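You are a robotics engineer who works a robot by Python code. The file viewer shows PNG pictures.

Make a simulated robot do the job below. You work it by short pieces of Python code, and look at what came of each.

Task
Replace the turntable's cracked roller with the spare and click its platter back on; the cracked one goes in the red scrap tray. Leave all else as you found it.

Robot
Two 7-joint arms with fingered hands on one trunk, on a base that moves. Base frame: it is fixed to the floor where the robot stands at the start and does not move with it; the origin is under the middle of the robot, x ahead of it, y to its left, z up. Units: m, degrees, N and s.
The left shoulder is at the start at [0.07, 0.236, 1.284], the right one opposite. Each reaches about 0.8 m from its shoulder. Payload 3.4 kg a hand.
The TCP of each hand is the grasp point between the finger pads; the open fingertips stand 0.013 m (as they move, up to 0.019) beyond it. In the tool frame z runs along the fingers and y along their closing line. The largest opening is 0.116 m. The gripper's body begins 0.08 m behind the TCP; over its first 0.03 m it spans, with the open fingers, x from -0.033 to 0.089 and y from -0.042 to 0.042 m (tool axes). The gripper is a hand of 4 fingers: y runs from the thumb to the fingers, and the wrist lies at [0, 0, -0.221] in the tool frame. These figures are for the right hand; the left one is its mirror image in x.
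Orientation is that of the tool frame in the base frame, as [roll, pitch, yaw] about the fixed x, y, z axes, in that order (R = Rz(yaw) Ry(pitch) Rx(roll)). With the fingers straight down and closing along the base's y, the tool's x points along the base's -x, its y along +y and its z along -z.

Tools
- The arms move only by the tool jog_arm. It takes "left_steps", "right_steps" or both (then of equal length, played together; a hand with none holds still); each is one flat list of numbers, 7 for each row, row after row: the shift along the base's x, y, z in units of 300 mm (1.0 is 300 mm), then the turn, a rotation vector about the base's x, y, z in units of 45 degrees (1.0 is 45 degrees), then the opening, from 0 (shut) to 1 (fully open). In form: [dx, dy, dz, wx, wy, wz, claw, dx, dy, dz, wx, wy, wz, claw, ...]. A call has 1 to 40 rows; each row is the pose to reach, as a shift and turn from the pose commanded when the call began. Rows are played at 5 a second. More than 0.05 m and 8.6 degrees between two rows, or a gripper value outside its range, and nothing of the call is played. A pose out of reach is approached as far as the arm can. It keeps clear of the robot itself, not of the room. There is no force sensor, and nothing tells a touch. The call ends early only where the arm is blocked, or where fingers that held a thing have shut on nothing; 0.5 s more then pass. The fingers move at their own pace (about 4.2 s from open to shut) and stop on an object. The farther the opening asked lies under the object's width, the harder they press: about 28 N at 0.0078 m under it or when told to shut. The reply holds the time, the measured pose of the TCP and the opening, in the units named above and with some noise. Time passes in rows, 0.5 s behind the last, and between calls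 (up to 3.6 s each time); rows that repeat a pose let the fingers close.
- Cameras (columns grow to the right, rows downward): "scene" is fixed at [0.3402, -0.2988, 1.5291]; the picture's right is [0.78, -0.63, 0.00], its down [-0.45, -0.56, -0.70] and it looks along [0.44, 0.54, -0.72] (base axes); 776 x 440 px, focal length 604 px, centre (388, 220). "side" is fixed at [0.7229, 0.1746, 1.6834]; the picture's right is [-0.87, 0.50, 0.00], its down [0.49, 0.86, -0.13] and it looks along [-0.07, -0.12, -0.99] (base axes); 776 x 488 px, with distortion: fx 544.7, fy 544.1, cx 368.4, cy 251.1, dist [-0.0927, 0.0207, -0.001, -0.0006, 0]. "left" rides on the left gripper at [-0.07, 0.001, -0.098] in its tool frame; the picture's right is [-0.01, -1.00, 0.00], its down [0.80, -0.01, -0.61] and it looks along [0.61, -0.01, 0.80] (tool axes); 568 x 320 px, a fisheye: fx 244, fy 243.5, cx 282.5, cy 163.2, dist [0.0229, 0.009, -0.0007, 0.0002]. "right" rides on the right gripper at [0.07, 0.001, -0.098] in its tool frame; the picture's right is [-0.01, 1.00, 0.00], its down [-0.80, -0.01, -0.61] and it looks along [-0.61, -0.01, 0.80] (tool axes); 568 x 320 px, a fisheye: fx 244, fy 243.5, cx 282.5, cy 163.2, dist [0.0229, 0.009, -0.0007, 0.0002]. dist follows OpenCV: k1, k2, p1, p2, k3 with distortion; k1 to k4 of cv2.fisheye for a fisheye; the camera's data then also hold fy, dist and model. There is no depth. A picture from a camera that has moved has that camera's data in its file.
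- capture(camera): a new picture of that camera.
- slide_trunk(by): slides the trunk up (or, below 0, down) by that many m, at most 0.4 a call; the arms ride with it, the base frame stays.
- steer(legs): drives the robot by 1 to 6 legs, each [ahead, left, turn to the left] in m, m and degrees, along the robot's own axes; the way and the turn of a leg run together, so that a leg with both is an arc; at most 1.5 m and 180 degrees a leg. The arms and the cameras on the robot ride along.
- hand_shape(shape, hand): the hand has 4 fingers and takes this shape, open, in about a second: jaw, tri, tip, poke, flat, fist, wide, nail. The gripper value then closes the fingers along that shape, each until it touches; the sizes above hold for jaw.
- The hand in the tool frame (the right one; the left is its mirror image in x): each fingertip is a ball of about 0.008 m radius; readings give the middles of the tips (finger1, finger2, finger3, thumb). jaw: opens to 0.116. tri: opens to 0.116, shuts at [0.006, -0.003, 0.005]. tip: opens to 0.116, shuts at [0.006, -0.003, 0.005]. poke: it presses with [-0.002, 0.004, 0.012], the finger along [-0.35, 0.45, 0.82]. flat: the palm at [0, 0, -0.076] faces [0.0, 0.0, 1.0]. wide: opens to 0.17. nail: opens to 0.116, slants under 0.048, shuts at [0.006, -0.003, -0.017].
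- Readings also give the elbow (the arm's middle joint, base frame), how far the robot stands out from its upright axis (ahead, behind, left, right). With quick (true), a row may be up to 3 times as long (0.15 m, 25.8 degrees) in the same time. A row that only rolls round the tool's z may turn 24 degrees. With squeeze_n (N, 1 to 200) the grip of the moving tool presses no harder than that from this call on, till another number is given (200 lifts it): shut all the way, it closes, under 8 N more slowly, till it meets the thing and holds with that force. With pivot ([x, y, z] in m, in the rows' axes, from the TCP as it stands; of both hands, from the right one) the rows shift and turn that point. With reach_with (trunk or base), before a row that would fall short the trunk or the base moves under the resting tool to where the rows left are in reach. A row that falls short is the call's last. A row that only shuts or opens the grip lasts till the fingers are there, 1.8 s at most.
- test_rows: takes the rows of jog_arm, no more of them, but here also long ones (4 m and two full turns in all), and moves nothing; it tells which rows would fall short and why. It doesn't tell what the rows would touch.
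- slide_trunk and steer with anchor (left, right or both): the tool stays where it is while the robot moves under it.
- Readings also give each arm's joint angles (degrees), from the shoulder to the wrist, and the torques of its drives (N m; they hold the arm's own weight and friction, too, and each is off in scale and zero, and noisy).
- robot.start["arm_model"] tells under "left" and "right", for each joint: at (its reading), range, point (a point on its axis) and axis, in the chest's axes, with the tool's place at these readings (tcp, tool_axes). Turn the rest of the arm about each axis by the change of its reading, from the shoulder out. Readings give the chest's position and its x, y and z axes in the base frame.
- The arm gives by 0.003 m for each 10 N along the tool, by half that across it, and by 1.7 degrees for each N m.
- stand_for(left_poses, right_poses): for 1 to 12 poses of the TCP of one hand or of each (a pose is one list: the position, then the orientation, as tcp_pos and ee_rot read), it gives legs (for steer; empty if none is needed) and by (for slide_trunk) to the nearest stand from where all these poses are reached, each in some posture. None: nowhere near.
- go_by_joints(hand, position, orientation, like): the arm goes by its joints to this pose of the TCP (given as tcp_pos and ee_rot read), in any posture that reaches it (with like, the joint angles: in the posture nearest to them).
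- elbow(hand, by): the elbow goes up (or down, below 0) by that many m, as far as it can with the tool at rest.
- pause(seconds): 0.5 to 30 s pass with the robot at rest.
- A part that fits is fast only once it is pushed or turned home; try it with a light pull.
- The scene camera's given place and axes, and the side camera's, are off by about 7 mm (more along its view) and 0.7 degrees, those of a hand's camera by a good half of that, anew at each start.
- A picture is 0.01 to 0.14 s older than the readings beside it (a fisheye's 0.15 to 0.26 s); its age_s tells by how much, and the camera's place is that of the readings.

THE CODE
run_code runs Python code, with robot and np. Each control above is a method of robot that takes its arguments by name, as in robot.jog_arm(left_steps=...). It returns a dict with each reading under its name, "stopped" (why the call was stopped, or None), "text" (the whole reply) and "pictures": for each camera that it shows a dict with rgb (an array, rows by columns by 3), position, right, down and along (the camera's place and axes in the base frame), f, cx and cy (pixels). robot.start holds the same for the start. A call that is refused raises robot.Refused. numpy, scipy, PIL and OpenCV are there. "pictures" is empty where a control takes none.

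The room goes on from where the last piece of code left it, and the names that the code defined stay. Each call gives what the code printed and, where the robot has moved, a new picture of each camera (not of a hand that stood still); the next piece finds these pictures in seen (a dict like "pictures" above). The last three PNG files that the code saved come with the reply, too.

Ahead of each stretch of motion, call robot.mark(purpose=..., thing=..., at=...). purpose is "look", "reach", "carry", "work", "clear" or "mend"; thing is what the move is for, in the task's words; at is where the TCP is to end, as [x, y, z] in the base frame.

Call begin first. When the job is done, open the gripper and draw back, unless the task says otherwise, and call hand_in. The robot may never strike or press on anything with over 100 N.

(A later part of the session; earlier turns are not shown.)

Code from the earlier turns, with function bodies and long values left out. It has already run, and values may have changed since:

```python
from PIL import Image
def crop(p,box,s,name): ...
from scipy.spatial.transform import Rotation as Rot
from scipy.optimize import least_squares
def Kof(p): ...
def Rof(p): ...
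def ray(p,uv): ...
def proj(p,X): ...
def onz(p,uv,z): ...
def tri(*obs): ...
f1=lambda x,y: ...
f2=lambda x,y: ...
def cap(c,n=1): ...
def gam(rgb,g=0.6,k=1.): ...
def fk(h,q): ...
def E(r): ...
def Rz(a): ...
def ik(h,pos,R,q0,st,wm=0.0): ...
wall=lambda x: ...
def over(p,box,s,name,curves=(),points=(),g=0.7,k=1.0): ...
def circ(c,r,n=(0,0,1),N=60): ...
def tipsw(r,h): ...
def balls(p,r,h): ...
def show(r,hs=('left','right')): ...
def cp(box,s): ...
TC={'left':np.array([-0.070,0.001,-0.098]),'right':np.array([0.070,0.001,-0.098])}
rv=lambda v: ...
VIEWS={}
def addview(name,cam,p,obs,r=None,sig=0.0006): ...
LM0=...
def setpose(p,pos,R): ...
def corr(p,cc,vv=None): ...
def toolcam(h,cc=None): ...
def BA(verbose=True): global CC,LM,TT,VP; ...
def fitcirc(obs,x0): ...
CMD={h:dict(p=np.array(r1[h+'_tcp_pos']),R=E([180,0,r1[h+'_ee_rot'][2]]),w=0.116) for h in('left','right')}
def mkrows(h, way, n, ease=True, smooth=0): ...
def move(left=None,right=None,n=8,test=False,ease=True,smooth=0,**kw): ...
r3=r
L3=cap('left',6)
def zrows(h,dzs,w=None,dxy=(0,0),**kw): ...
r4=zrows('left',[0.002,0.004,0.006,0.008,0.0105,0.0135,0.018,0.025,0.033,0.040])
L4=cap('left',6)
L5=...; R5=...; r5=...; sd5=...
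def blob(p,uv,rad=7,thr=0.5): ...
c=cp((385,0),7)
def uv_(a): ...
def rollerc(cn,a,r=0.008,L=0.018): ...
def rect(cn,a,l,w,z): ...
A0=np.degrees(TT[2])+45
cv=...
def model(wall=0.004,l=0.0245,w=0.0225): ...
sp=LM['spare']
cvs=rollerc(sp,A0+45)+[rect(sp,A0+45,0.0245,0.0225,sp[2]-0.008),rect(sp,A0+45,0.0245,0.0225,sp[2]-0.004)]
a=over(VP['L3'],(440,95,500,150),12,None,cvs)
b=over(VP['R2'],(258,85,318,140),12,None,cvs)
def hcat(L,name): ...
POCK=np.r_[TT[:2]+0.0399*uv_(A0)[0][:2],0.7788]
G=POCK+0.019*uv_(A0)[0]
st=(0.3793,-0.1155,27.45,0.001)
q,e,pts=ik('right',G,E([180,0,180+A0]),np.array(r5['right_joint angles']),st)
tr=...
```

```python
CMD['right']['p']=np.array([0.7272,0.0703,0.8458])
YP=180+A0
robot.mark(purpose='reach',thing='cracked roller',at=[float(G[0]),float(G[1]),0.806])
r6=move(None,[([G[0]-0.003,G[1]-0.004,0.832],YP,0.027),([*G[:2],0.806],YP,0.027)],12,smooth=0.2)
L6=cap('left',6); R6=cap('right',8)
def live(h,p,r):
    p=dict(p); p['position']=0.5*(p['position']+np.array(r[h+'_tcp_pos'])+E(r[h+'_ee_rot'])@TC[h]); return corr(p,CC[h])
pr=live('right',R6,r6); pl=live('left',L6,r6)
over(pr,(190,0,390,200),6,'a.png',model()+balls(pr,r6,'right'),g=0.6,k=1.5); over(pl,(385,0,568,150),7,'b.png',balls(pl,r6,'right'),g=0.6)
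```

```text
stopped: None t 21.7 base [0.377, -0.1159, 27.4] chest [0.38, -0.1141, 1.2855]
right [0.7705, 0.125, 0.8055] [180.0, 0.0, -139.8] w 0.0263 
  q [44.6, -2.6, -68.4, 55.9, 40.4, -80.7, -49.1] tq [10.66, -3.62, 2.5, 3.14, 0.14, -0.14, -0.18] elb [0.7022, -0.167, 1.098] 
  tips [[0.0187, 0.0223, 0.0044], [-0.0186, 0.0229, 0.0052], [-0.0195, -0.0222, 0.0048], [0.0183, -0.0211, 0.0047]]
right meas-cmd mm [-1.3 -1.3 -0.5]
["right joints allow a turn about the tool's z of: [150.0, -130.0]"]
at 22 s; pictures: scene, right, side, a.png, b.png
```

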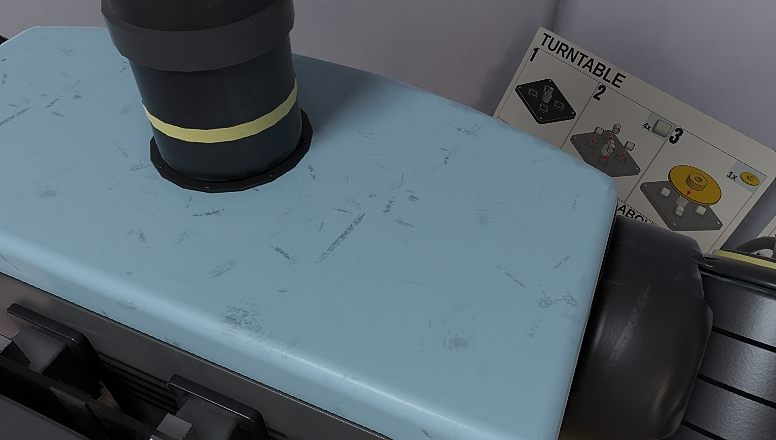

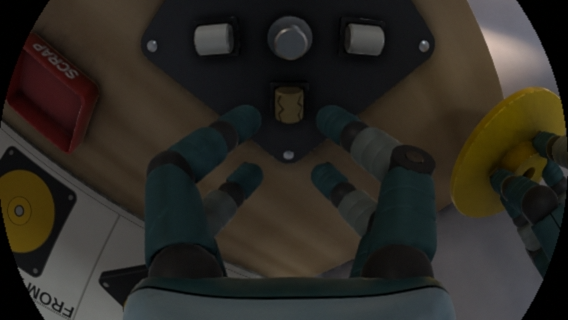

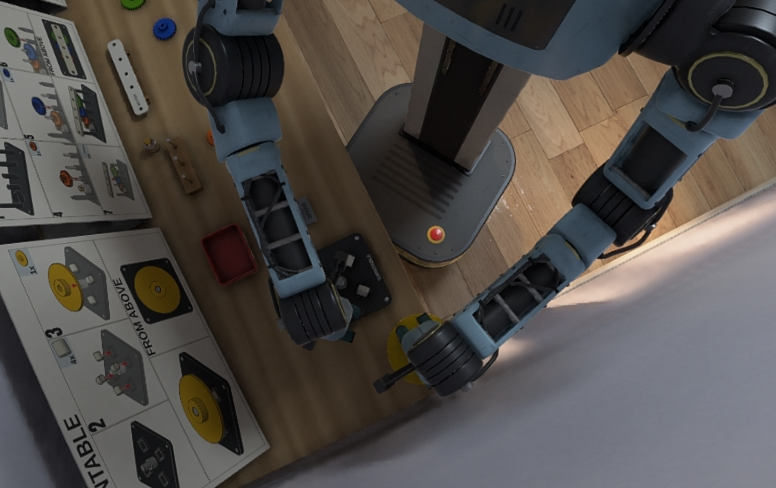

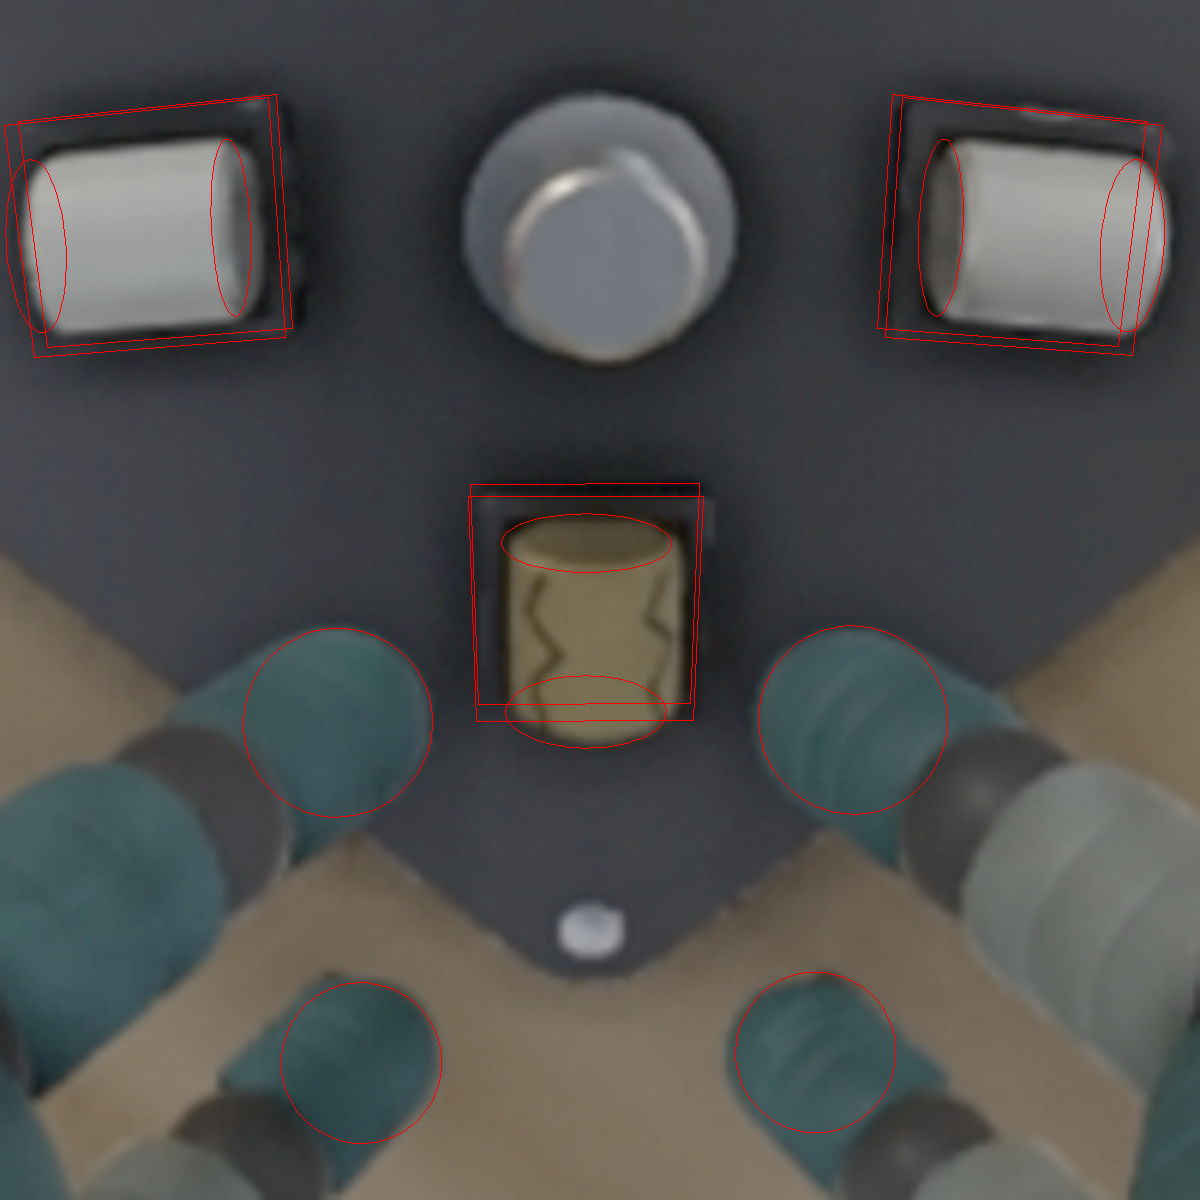

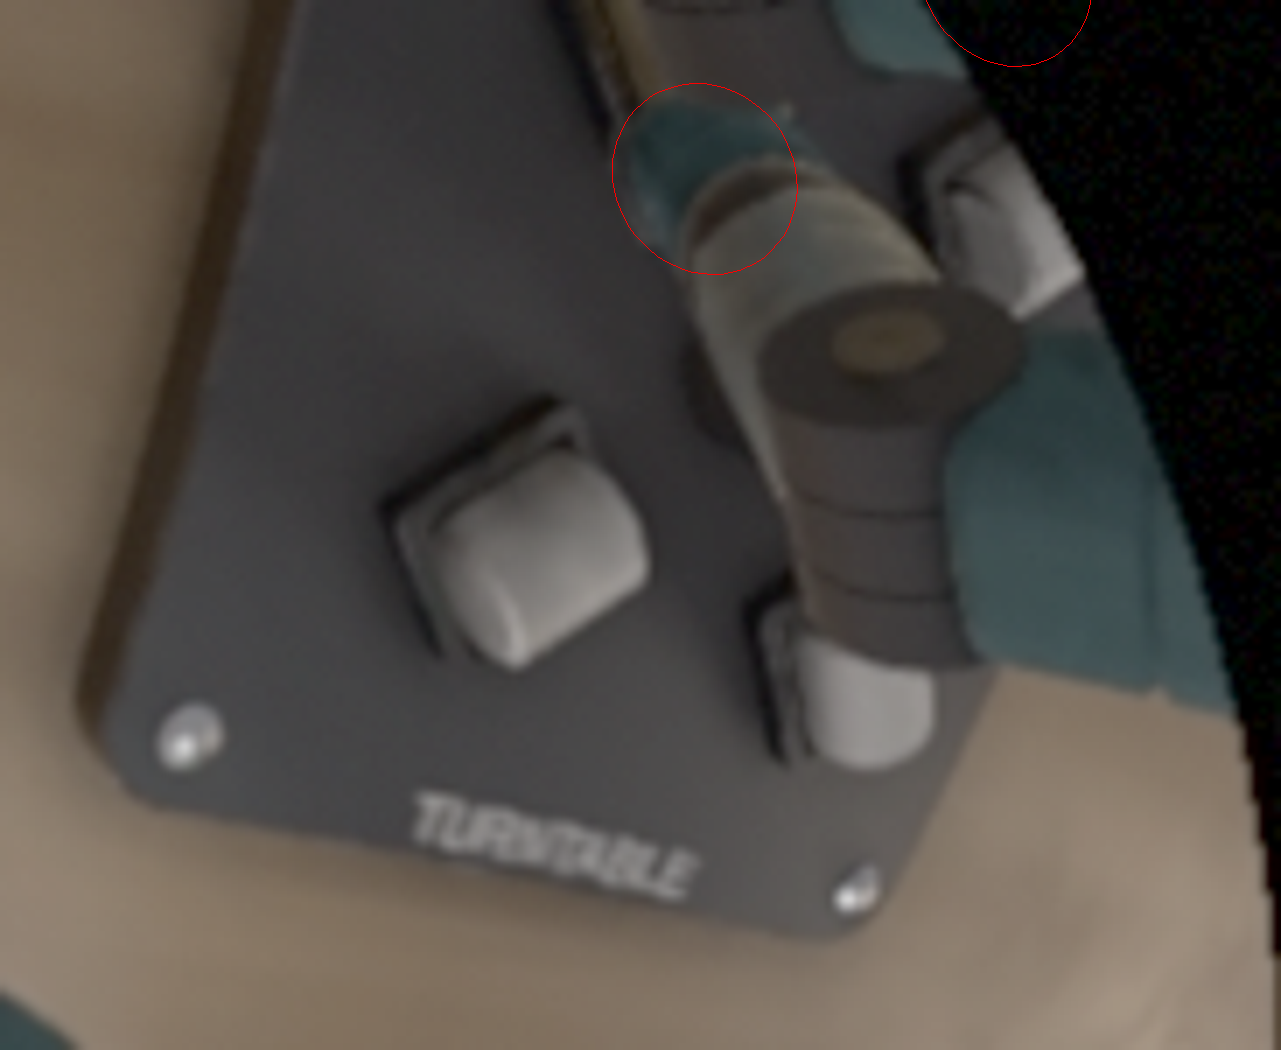

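```python
def locate(h,p,obs,sp=0.002,sr=0.003):
    ks=list(obs); X=np.array([LM[k] for k in ks]); U=np.array([obs[k] for k in ks]); z=np.zeros(6)
    sg=np.array([0.7 if j.startswith('sp') or j.startswith('rol') else 0.35 for j in ks])[:,None]
    f=lambda v:np.r_[((proj(corr(p,z,v),X)-U)/sg).ravel(),v[:3]/sp,v[3:]/sr]
    s=least_squares(f,z,x_scale=0.001); q=corr(p,z,s.x); tc=toolcam(h); Rt=Rof(q)@Rof(tc).T; pos=q['position']-Rt@tc['position']
    print(h,'tcp by cam',pos,Rot.from_matrix(Rt).as_euler('xyz',degrees=True).round(2),'res',(proj(q,X)-U).round(1).tolist()); return q,pos,Rt
def screws(p,ks,rad=8): return {k:blob(p,proj(p,LM[k]),rad) for k in ks}
c=cp((190,0),6)
obs=screws(pr,['s_fr','s_nl']); print(obs); obs.update({'s_fl':c(592,931),'post':c(605,266),'rolFL':c(596,632),'rolNL':c(1047,236)})
pr6,pos,Rt=locate('right',pr,obs); print('G',G,'cmd',CMD['right']['p'])
u,v=uv_(A0); print('err radial,tang',(pos-G)@u,(pos-G)@v)
```

```text
{'s_fr': (np.float64(151.62576203412289), np.float64(45.511339679669014)), 's_nl': (np.float64(423.7568525222222), np.float64(45.51762077142176))}
right tcp by cam [0.7714 0.1242 0.8059] [ 179.92    0.   -139.89] res [[-0.1, 0.0], [0.0, 0.0], [0.1, 0.1], [0.2, -0.0], [-0.3, -0.5], [-0.6, 0.3]]
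G [0.7718 0.1263 0.786 ] cmd [0.7718 0.1263 0.806 ]
err radial,tang -0.0017045371182532788 -0.0014026730585475638
at 22 s; pictures: none, as the robot has not moved
```

```python
def down_grip(h,target,yaw,wopen,n=4,sq=6):
    rows,new=mkrows(h,[(target,yaw,wopen)],n); last=rows[-1].copy(); last[6]=0
    r=robot.jog_arm(**{h+'_steps':[float(x) for x in np.vstack([rows,last]).ravel()]},squeeze_n=sq); new['w']=0; CMD[h]=new
    show(r,(h,)); print('meas-cmd',((np.array(r[h+'_tcp_pos'])-new['p'])*1000).round(1)); print([l for l in r['text'].split('\n') if not l.startswith(('left_','right_','time','trunk t','robot x','stands','chest'))]); return r
T=G+0.0015*u+0.0008*v; T[2]=0.7865
robot.mark(purpose='reach',thing='cracked roller',at=[float(x) for x in T])
r7=down_grip('right',T,YP,0.027,4,6); TG=T.copy(); print(r7['left_grip_width'],r7['left_fingertips'])
L7=cap('left',6); R7=cap('right',8)
pr=live('right',R7,r7); pr7,pos,Rt=locate('right',pr,screws(pr,['s_fr','s_nl'],9))
over(pr7,(190,20,390,220),6,'a.png',model(),g=0.6,k=1.5); over(L7,(385,0,568,150),7,'b.png',g=0.6)
```

```text
stopped: None t 24.6 base [0.377, -0.1159, 27.4] chest [0.3798, -0.1142, 1.2856]
right [0.7709, 0.1278, 0.7842] [180.0, 0.0, -139.8] w 0.0101 
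  q [44.3, -5.6, -68.8, 48.9, 40.0, -76.6, -51.1] tq [10.02, -3.19, 2.24, 3.21, 0.11, -0.26, -0.19] elb [0.6958, -0.1556, 1.0991] 
  tips [[0.0191, 0.0117, 0.0036], [-0.0193, 0.0071, 0.0035], [-0.0178, -0.005, 0.0041], [0.0183, -0.0147, 0.0038]]
meas-cmd [-1.5 -0.1 -2.3]
["right joints allow a turn about the tool's z of: [150.0, -130.0]"]
0.021 [[-0.019, 0.0144, 0.0032], [0.0189, 0.011, 0.0017], [0.0186, -0.0143, 0.0024], [-0.0204, -0.0147, 0.0023]]
right tcp by cam [0.772  0.1277 0.7851] [ 179.85    0.03 -139.87] res [[-0.0, -0.1], [-0.0, 0.1]]
at 25 s; pictures: scene, right, side, a.png, b.png
```

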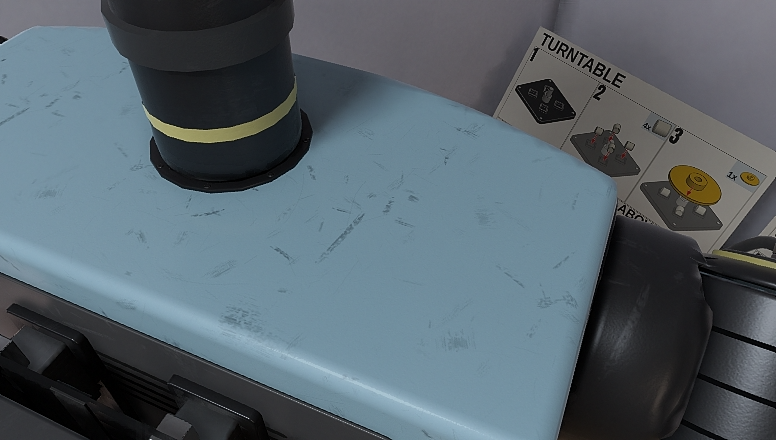

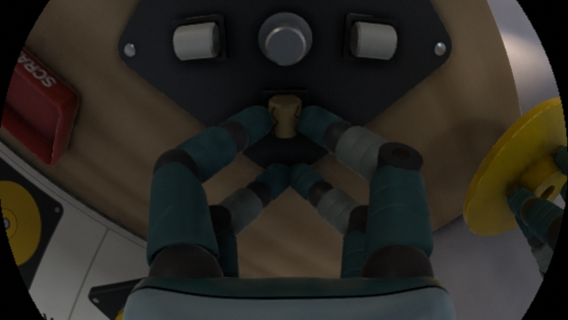

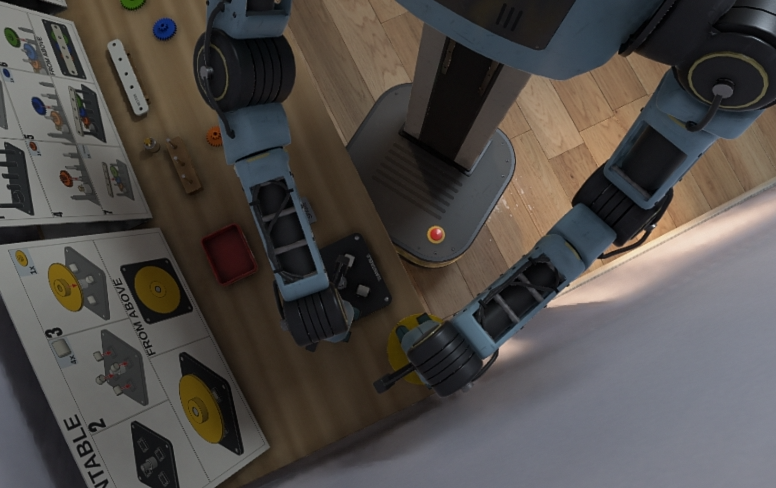

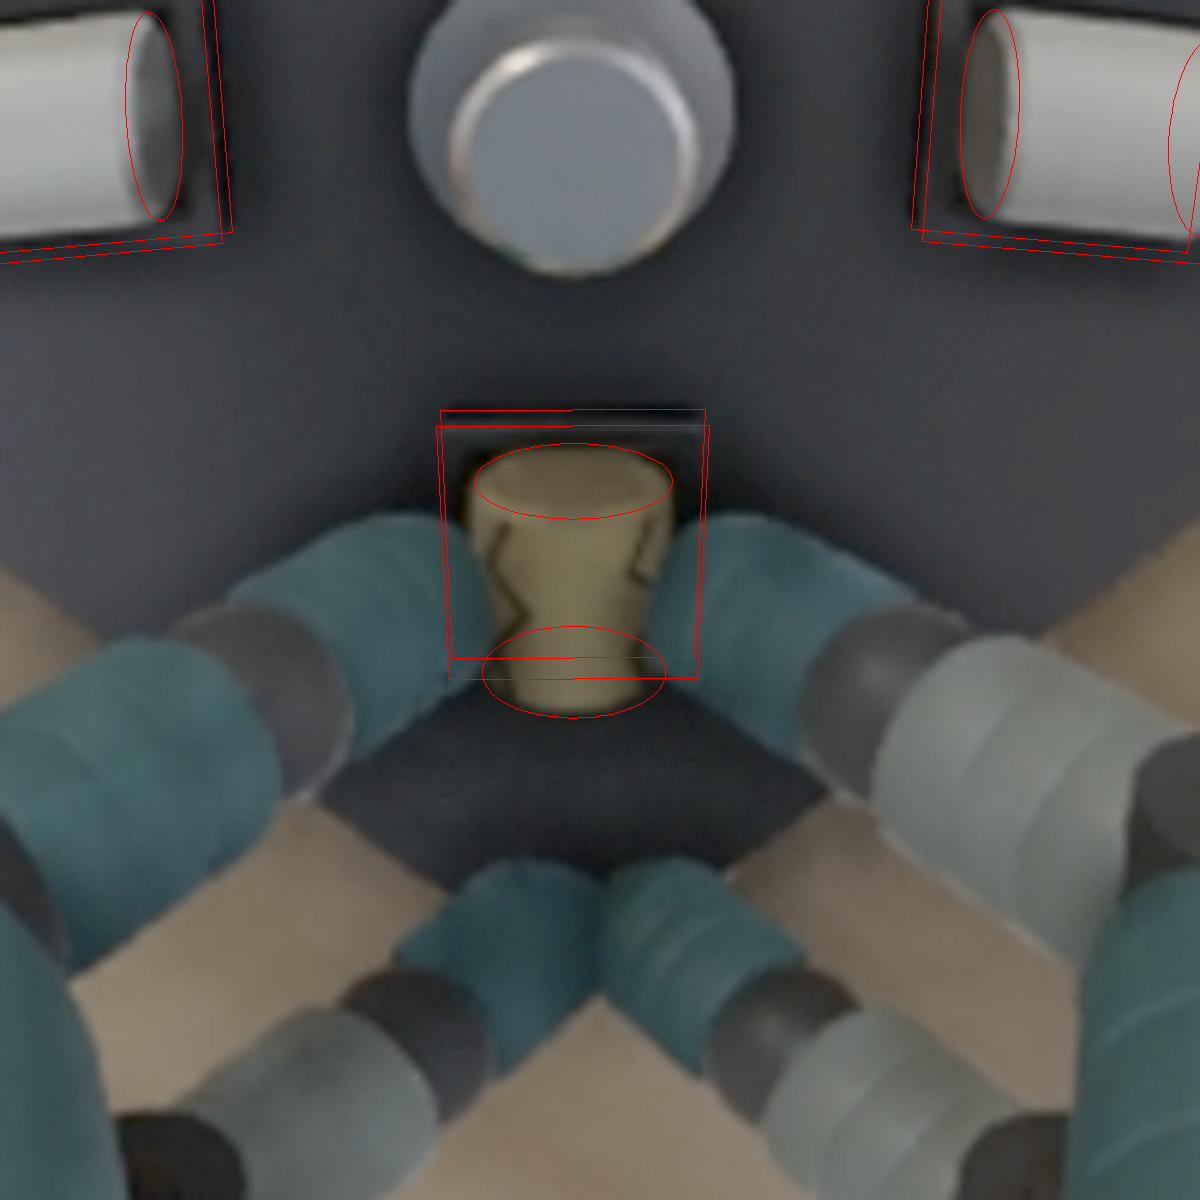

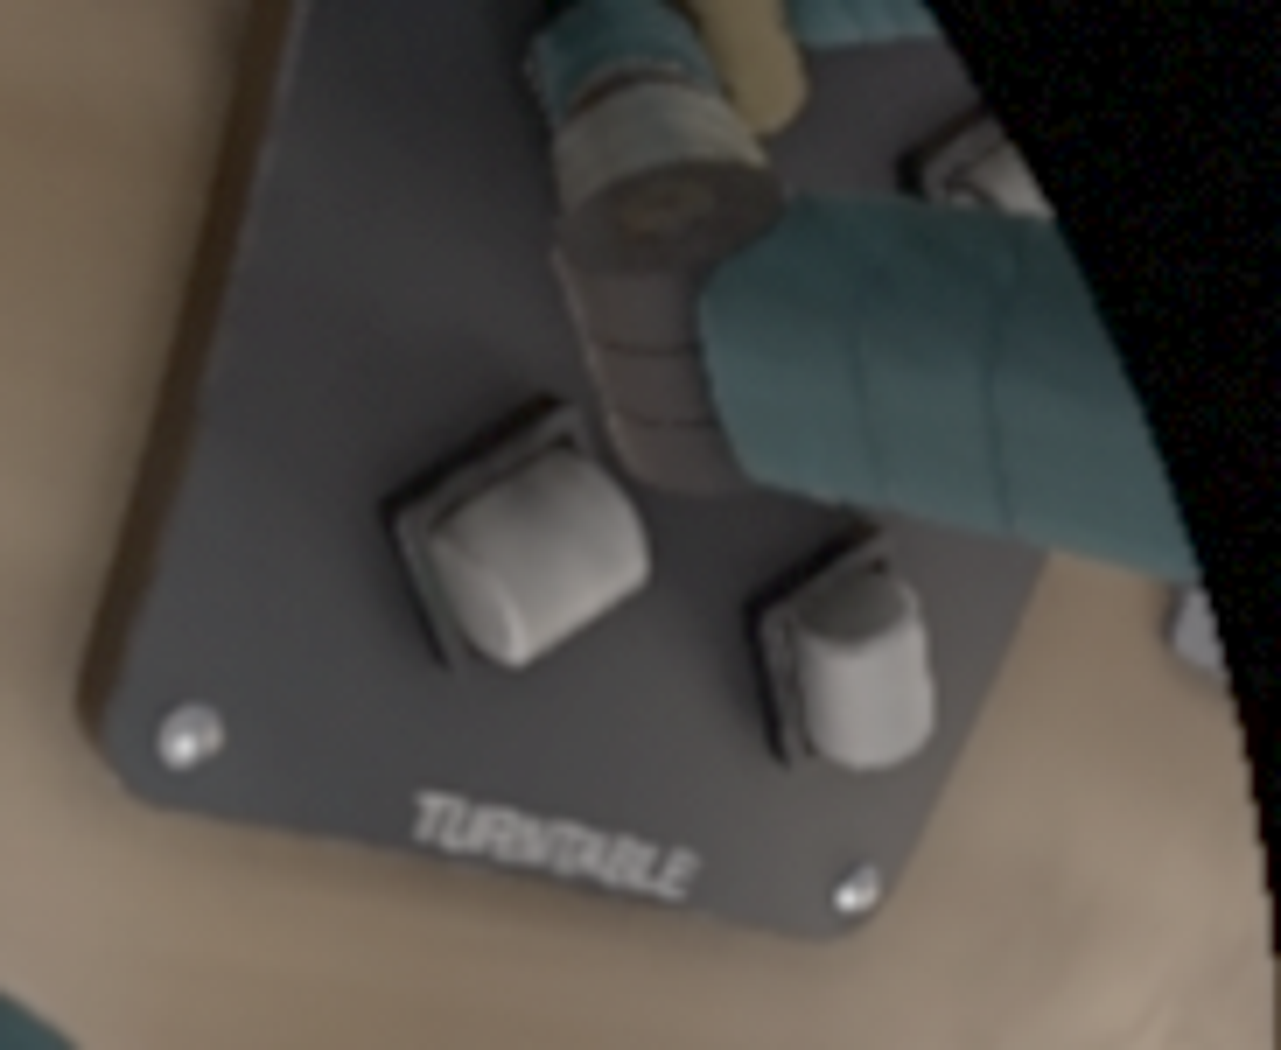

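```python
robot.mark(purpose='carry',thing='cracked roller',at=[float(T[0]),float(T[1]),0.8125])
r8=zrows('right',[0.004,0.010,0.018,0.026])
L8=cap('left',4); R8=cap('right',8)
pr=live('right',R8,r8); pr8,pos,Rt=locate('right',pr,screws(pr,['s_fr','s_nl'],8))
over(pr8,(190,20,390,220),6,'a.png',g=0.6,k=1.8)
```

```text
stopped: None t 26.1 base [0.377, -0.1159, 27.4] chest [0.38, -0.1142, 1.2855]
right [0.7725, 0.125, 0.8112] [179.9, 0.1, -139.8] w 0.0097 
  q [44.6, -2.3, -68.0, 57.2, 40.3, -81.7, -48.8] tq [10.38, -3.2, 2.96, 2.95, 0.08, -0.2, -0.24] elb [0.7067, -0.1687, 1.0989] 
  tips [[0.0191, 0.0117, 0.0036], [-0.0193, 0.0071, 0.0035], [-0.0178, -0.005, 0.0041], [0.0183, -0.0147, 0.0038]]
meas-cmd mm [ 0.1 -2.9 -1.3]
["right joints allow a turn about the tool's z of: [150.0, -130.0]"]
right tcp by cam [0.7722 0.1251 0.8107] [ 179.83   -0.05 -139.9 ] res [[0.0, 0.0], [-0.0, -0.0]]
at 26 s; pictures: scene, right, side, a.png
```

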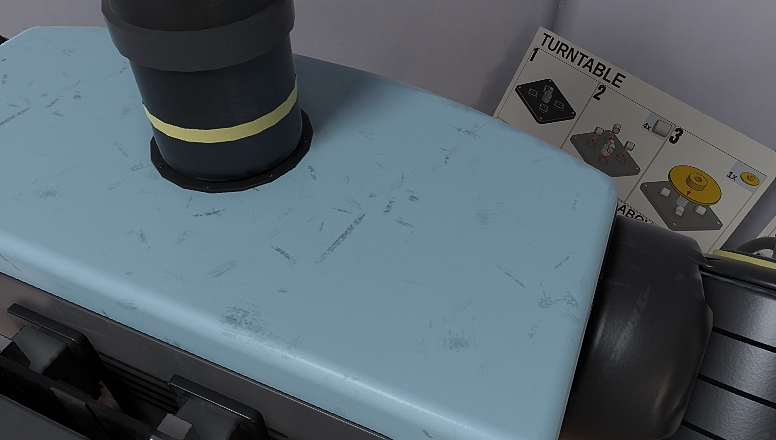

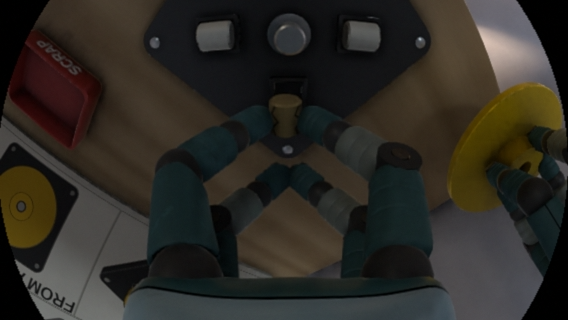

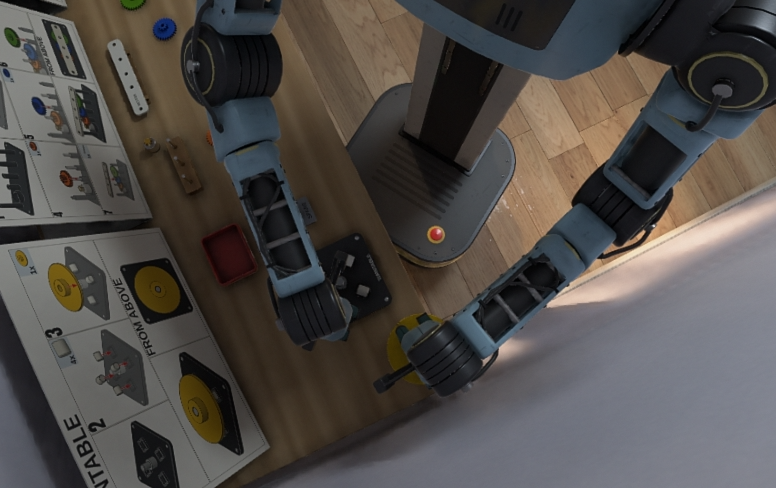

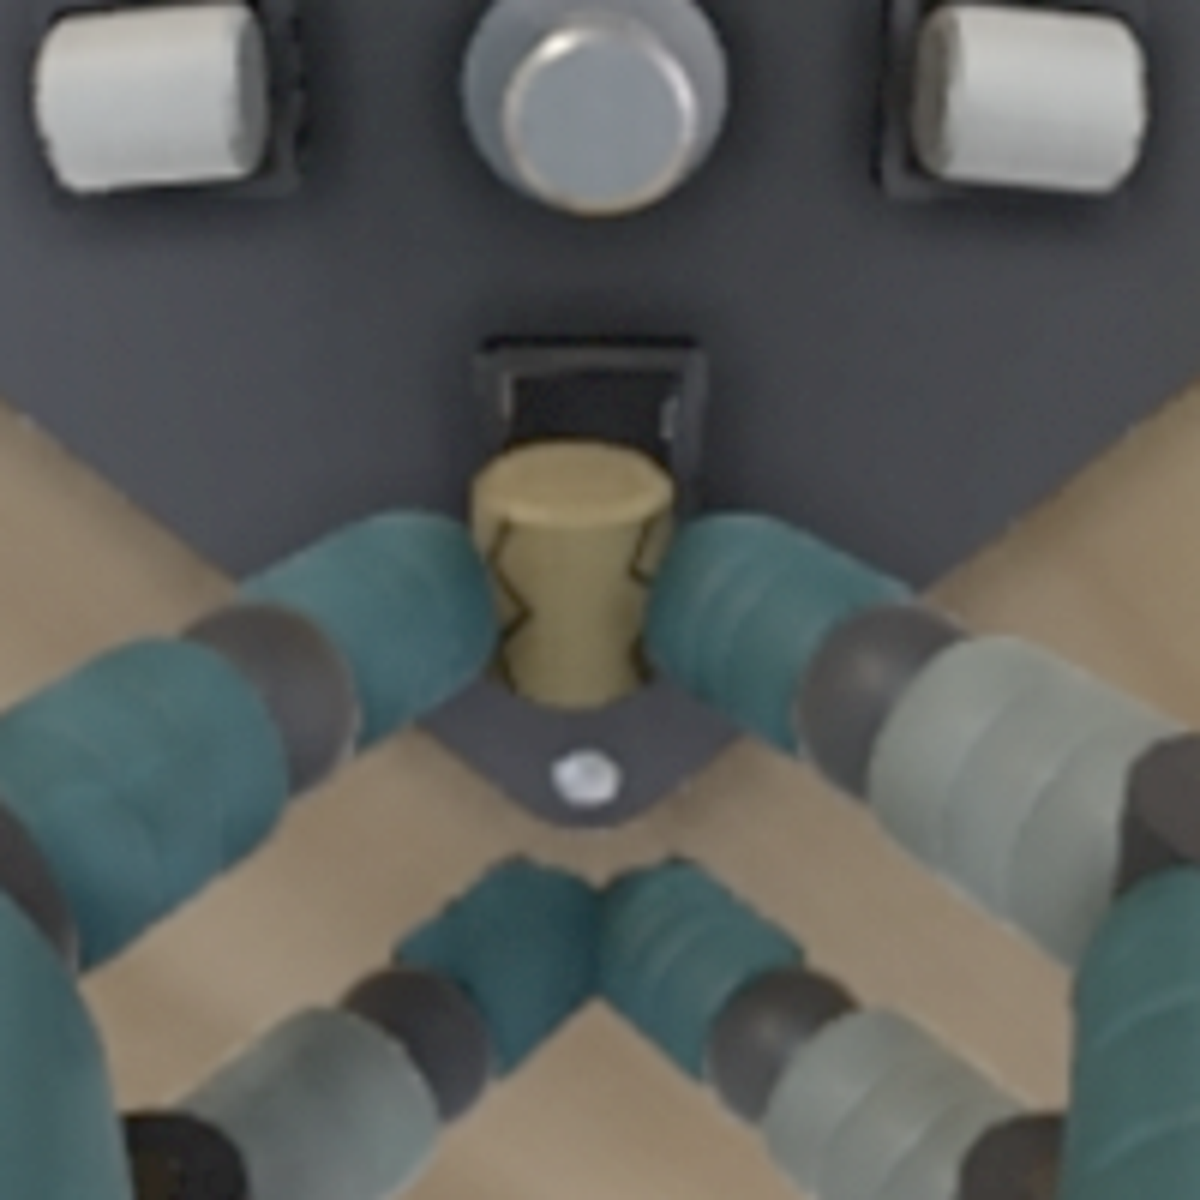

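```python
tc=toolcam('right')
def onx(p,uv,x):
    d=ray(p,uv); o=p['position']; return o+d*((x-o[0])/d[:,0])[:,None]
c=cp((190,0),6)
print(onx(tc,[c(340,720),c(220,800),c(105,890),c(850,720),c(985,805),c(1095,890)],0.019))
c=cp((160,70),7)
print('rim',onz(VP['R1'],[c(235,185),c(722,440),c(545,712),c(120,505)],0.781))
def tray(cn,z0=0.763,z1=0.781):
    return [rect(cn,A0+45,0.090,0.070,z1),rect(cn,A0+45,0.084,0.064,z1),rect(cn,A0+45,0.084,0.064,z0),rect(cn,A0+45,0.090,0.070,0.7608)]
TR=np.array([0.8658,-0.0471])
hcat([over(VP['R1'],(170,80,280,180),6,None,tray(TR)),over(pr8,(0,20,110,160),5,None,tray(TR))],'a.png')
hcat([over(VP['R2'],(110,70,210,170),6,None,tray(TR)),over(VP['sc0'],(510,275,610,365),7,None,tray(TR))],'b.png')
```

```text
[[ 0.019  -0.0206  0.0044]
 [ 0.019  -0.0283 -0.0087]
 [ 0.019  -0.0344 -0.021 ]
 [ 0.019   0.0223  0.0046]
 [ 0.019   0.0308 -0.0092]
 [ 0.019   0.0363 -0.0209]]
rim [[ 0.83   -0.0874  0.781 ]
 [ 0.8379 -0.0039  0.781 ]
 [ 0.902  -0.0088  0.781 ]
 [ 0.8942 -0.0904  0.781 ]]
at 26 s; pictures: a.png, b.png
```

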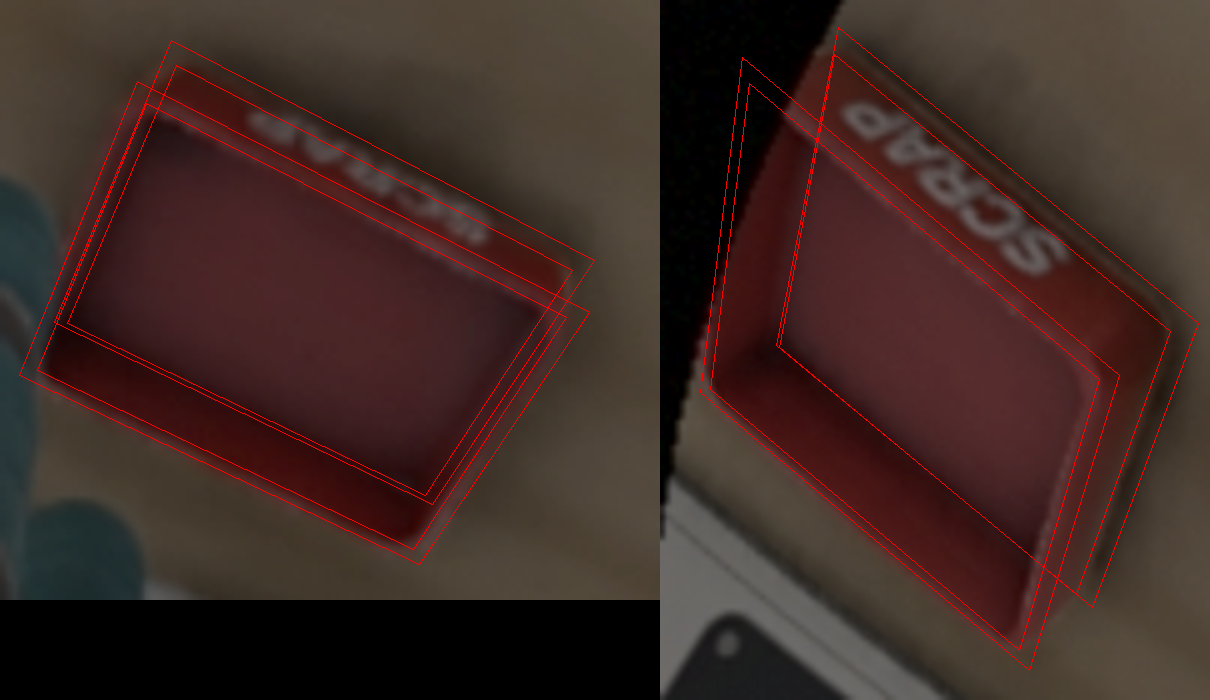

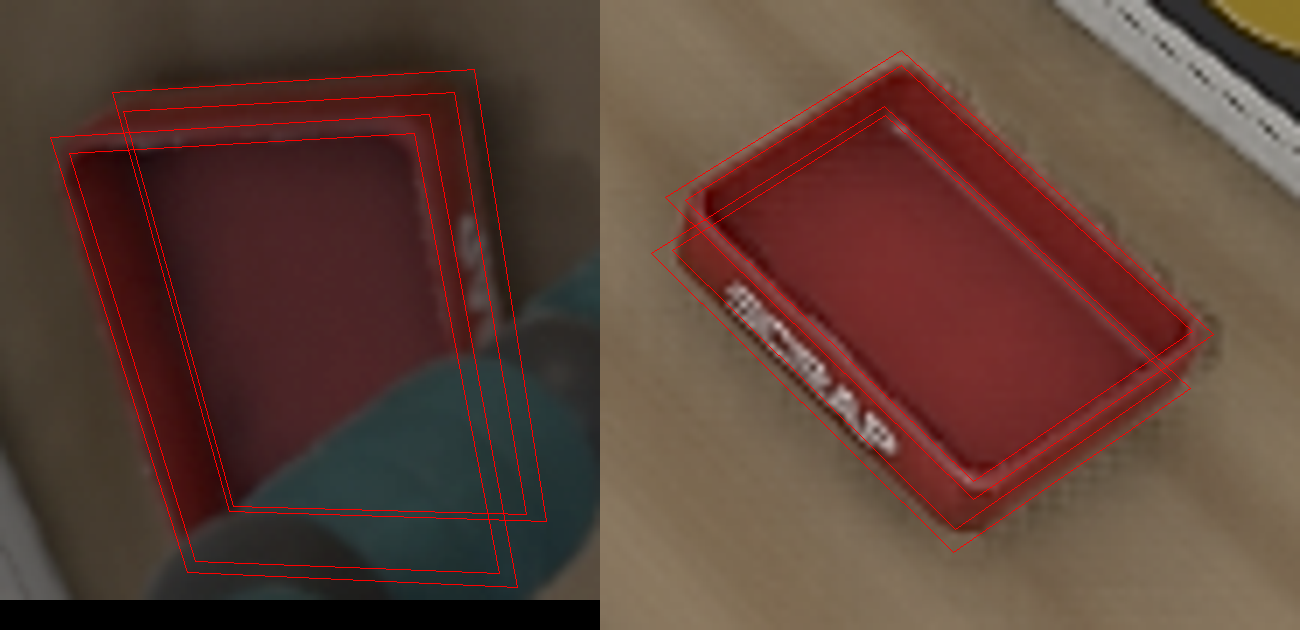

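```python
YS=180+A0+45
Rw=[([0.82,0.04,0.822],243,0),([0.8655,-0.047,0.816],YS,0),([0.8655,-0.047,0.7798],YS,0,2.2)]
t=move(None,Rw,14,test=True,smooth=0.1)
if t.startswith('every'):
    robot.mark(purpose='carry',thing='cracked roller',at=[0.8655,-0.047,0.7798])
    r9=move(None,Rw,14,smooth=0.1)
    R9=cap('right',6); pr=live('right',R9,r9)
    over(pr,(160,20,440,240),4.5,'a.png',tray(TR),g=0.6,k=1.5)
```

```text
every row is in reach
right fingertips at the last pose, as now bent (base frame): [[0.852, -0.066, 0.776], [0.86, -0.029, 0.776], [0.872, -0.03, 0.776], [0.878, -0.068, 0.776]]
stopped: None t 29.2 base [0.377, -0.1159, 27.3] chest [0.3803, -0.1151, 1.2852]
right [0.8648, -0.0481, 0.7781] [180.0, 0.0, -94.8] w 0.0097 
  q [42.2, 30.3, -71.5, 76.4, 52.0, -73.4, -102.7] tq [8.57, 1.51, 3.39, 2.46, 0.05, -0.14, -0.13] elb [0.7567, -0.3138, 1.104] 
  tips [[0.0191, 0.0117, 0.0036], [-0.0193, 0.0071, 0.0035], [-0.0178, -0.005, 0.0041], [0.0183, -0.0147, 0.0038]]
right meas-cmd mm [-0.7 -1.1 -1.7]
["right joints allow a turn about the tool's z of: [310.0, -70.0]"]
at 29 s; pictures: scene, right, side, a.png
```

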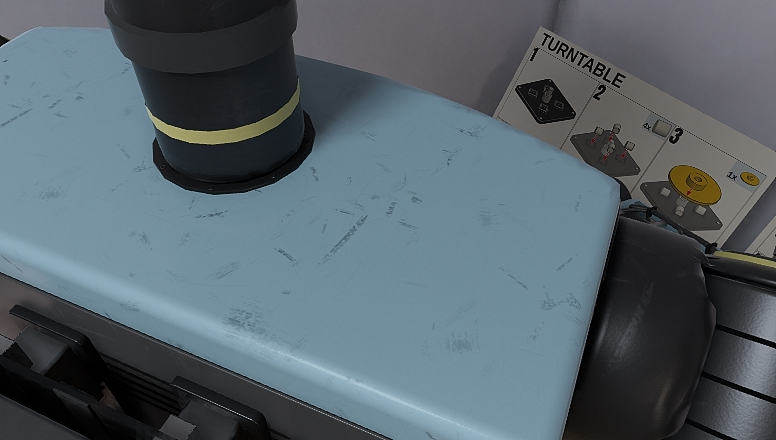

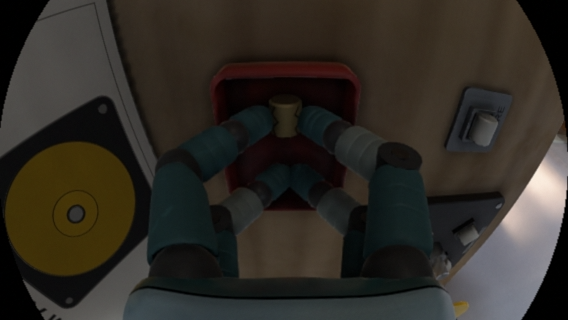

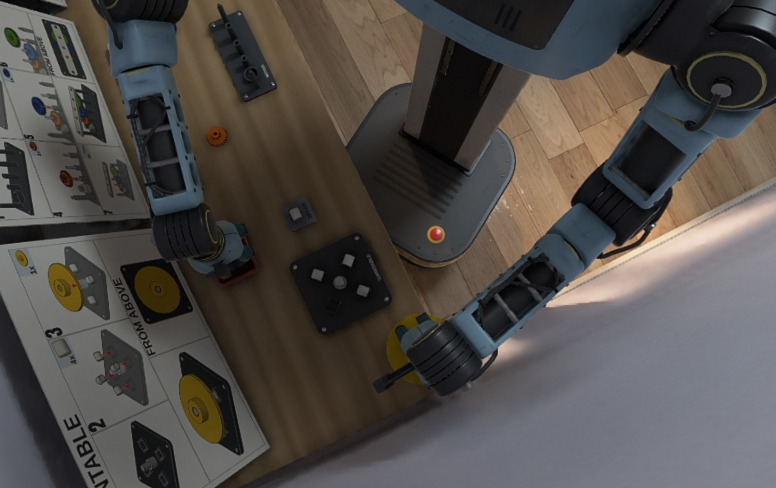

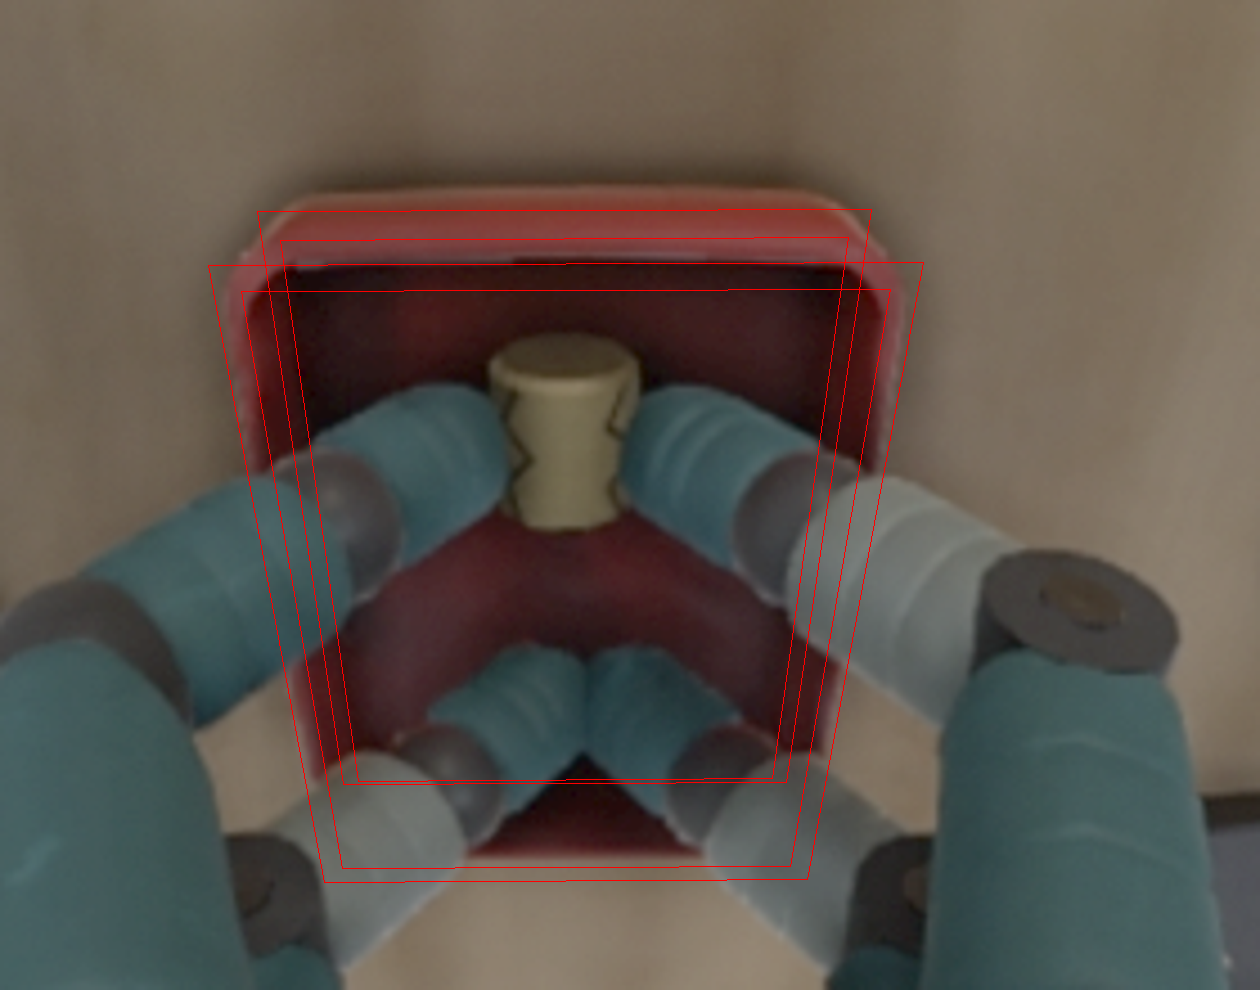

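```python
robot.mark(purpose='clear',thing='cracked roller',at=[0.8655,-0.047,0.7798])
r10=zrows('right',[0.0],w=0.019); R10=cap('right',2)
us,vs=uv_(A0+45); GS=LM['spare']+0.019*us; print(GS)
over(R10,(160,20,440,240),3,'a.png',g=0.6,k=1.5)
if r10['right_grip_width']>0.0165:
    robot.mark(purpose='reach',thing='spare roller',at=[float(GS[0]),float(GS[1]),0.797])
    Rw=[([0.8655,-0.047,0.812],YS,0.019,2),([0.80,-0.04,0.82],YS,0.027),([*GS[:2],0.814],YS,0.027),([*GS[:2],0.797],YS,0.027,2)]
    r11=move(None,Rw,12,smooth=0.08)
    R11=cap('right',8); pr=live('right',R11,r11)
    over(pr,(190,20,390,220),6,'b.png',cvs,[LM[k] for k in['spNL','spNR','spFL','spFR']],g=0.6,k=1.5)
```

```text
stopped: None t 30.3 base [0.377, -0.1159, 27.4] chest [0.3804, -0.1151, 1.2851]
right [0.8653, -0.0481, 0.7786] [180.0, 0.0, -94.9] w 0.0204 
  q [42.1, 30.3, -71.5, 76.4, 51.9, -73.3, -102.6] tq [9.79, 2.18, 3.33, 2.33, 0.14, -0.22, -0.25] elb [0.7567, -0.3138, 1.104] 
  tips [[0.0194, 0.0164, 0.0046], [-0.0189, 0.0159, 0.004], [-0.0188, -0.0171, 0.0044], [0.0186, -0.0173, 0.0045]]
meas-cmd mm [-0.2 -1.1 -1.2]
["right joints allow a turn about the tool's z of: [310.0, -70.0]"]
[ 0.736  -0.0338  0.7723]
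stopped: None t 33.2 base [0.377, -0.1159, 27.4] chest [0.38, -0.1151, 1.2852]
right [0.7353, -0.0356, 0.7984] [180.0, -0.1, -94.9] w 0.0264 
  q [35.4, 32.3, -76.4, 101.0, 42.2, -81.5, -80.9] tq [6.9, 1.42, 3.47, 3.02, 0.05, -0.18, -0.21] elb [0.7371, -0.3342, 1.0905] 
  tips [[0.0192, 0.021, 0.0052], [-0.0196, 0.0203, 0.004], [-0.0189, -0.021, 0.005], [0.0186, -0.0206, 0.0046]]
right meas-cmd mm [-0.7 -1.8  1.4]
["right joints allow a turn about the tool's z of: [270.0, -100.0]"]
at 33 s; pictures: scene, right, side, a.png, b.png
```

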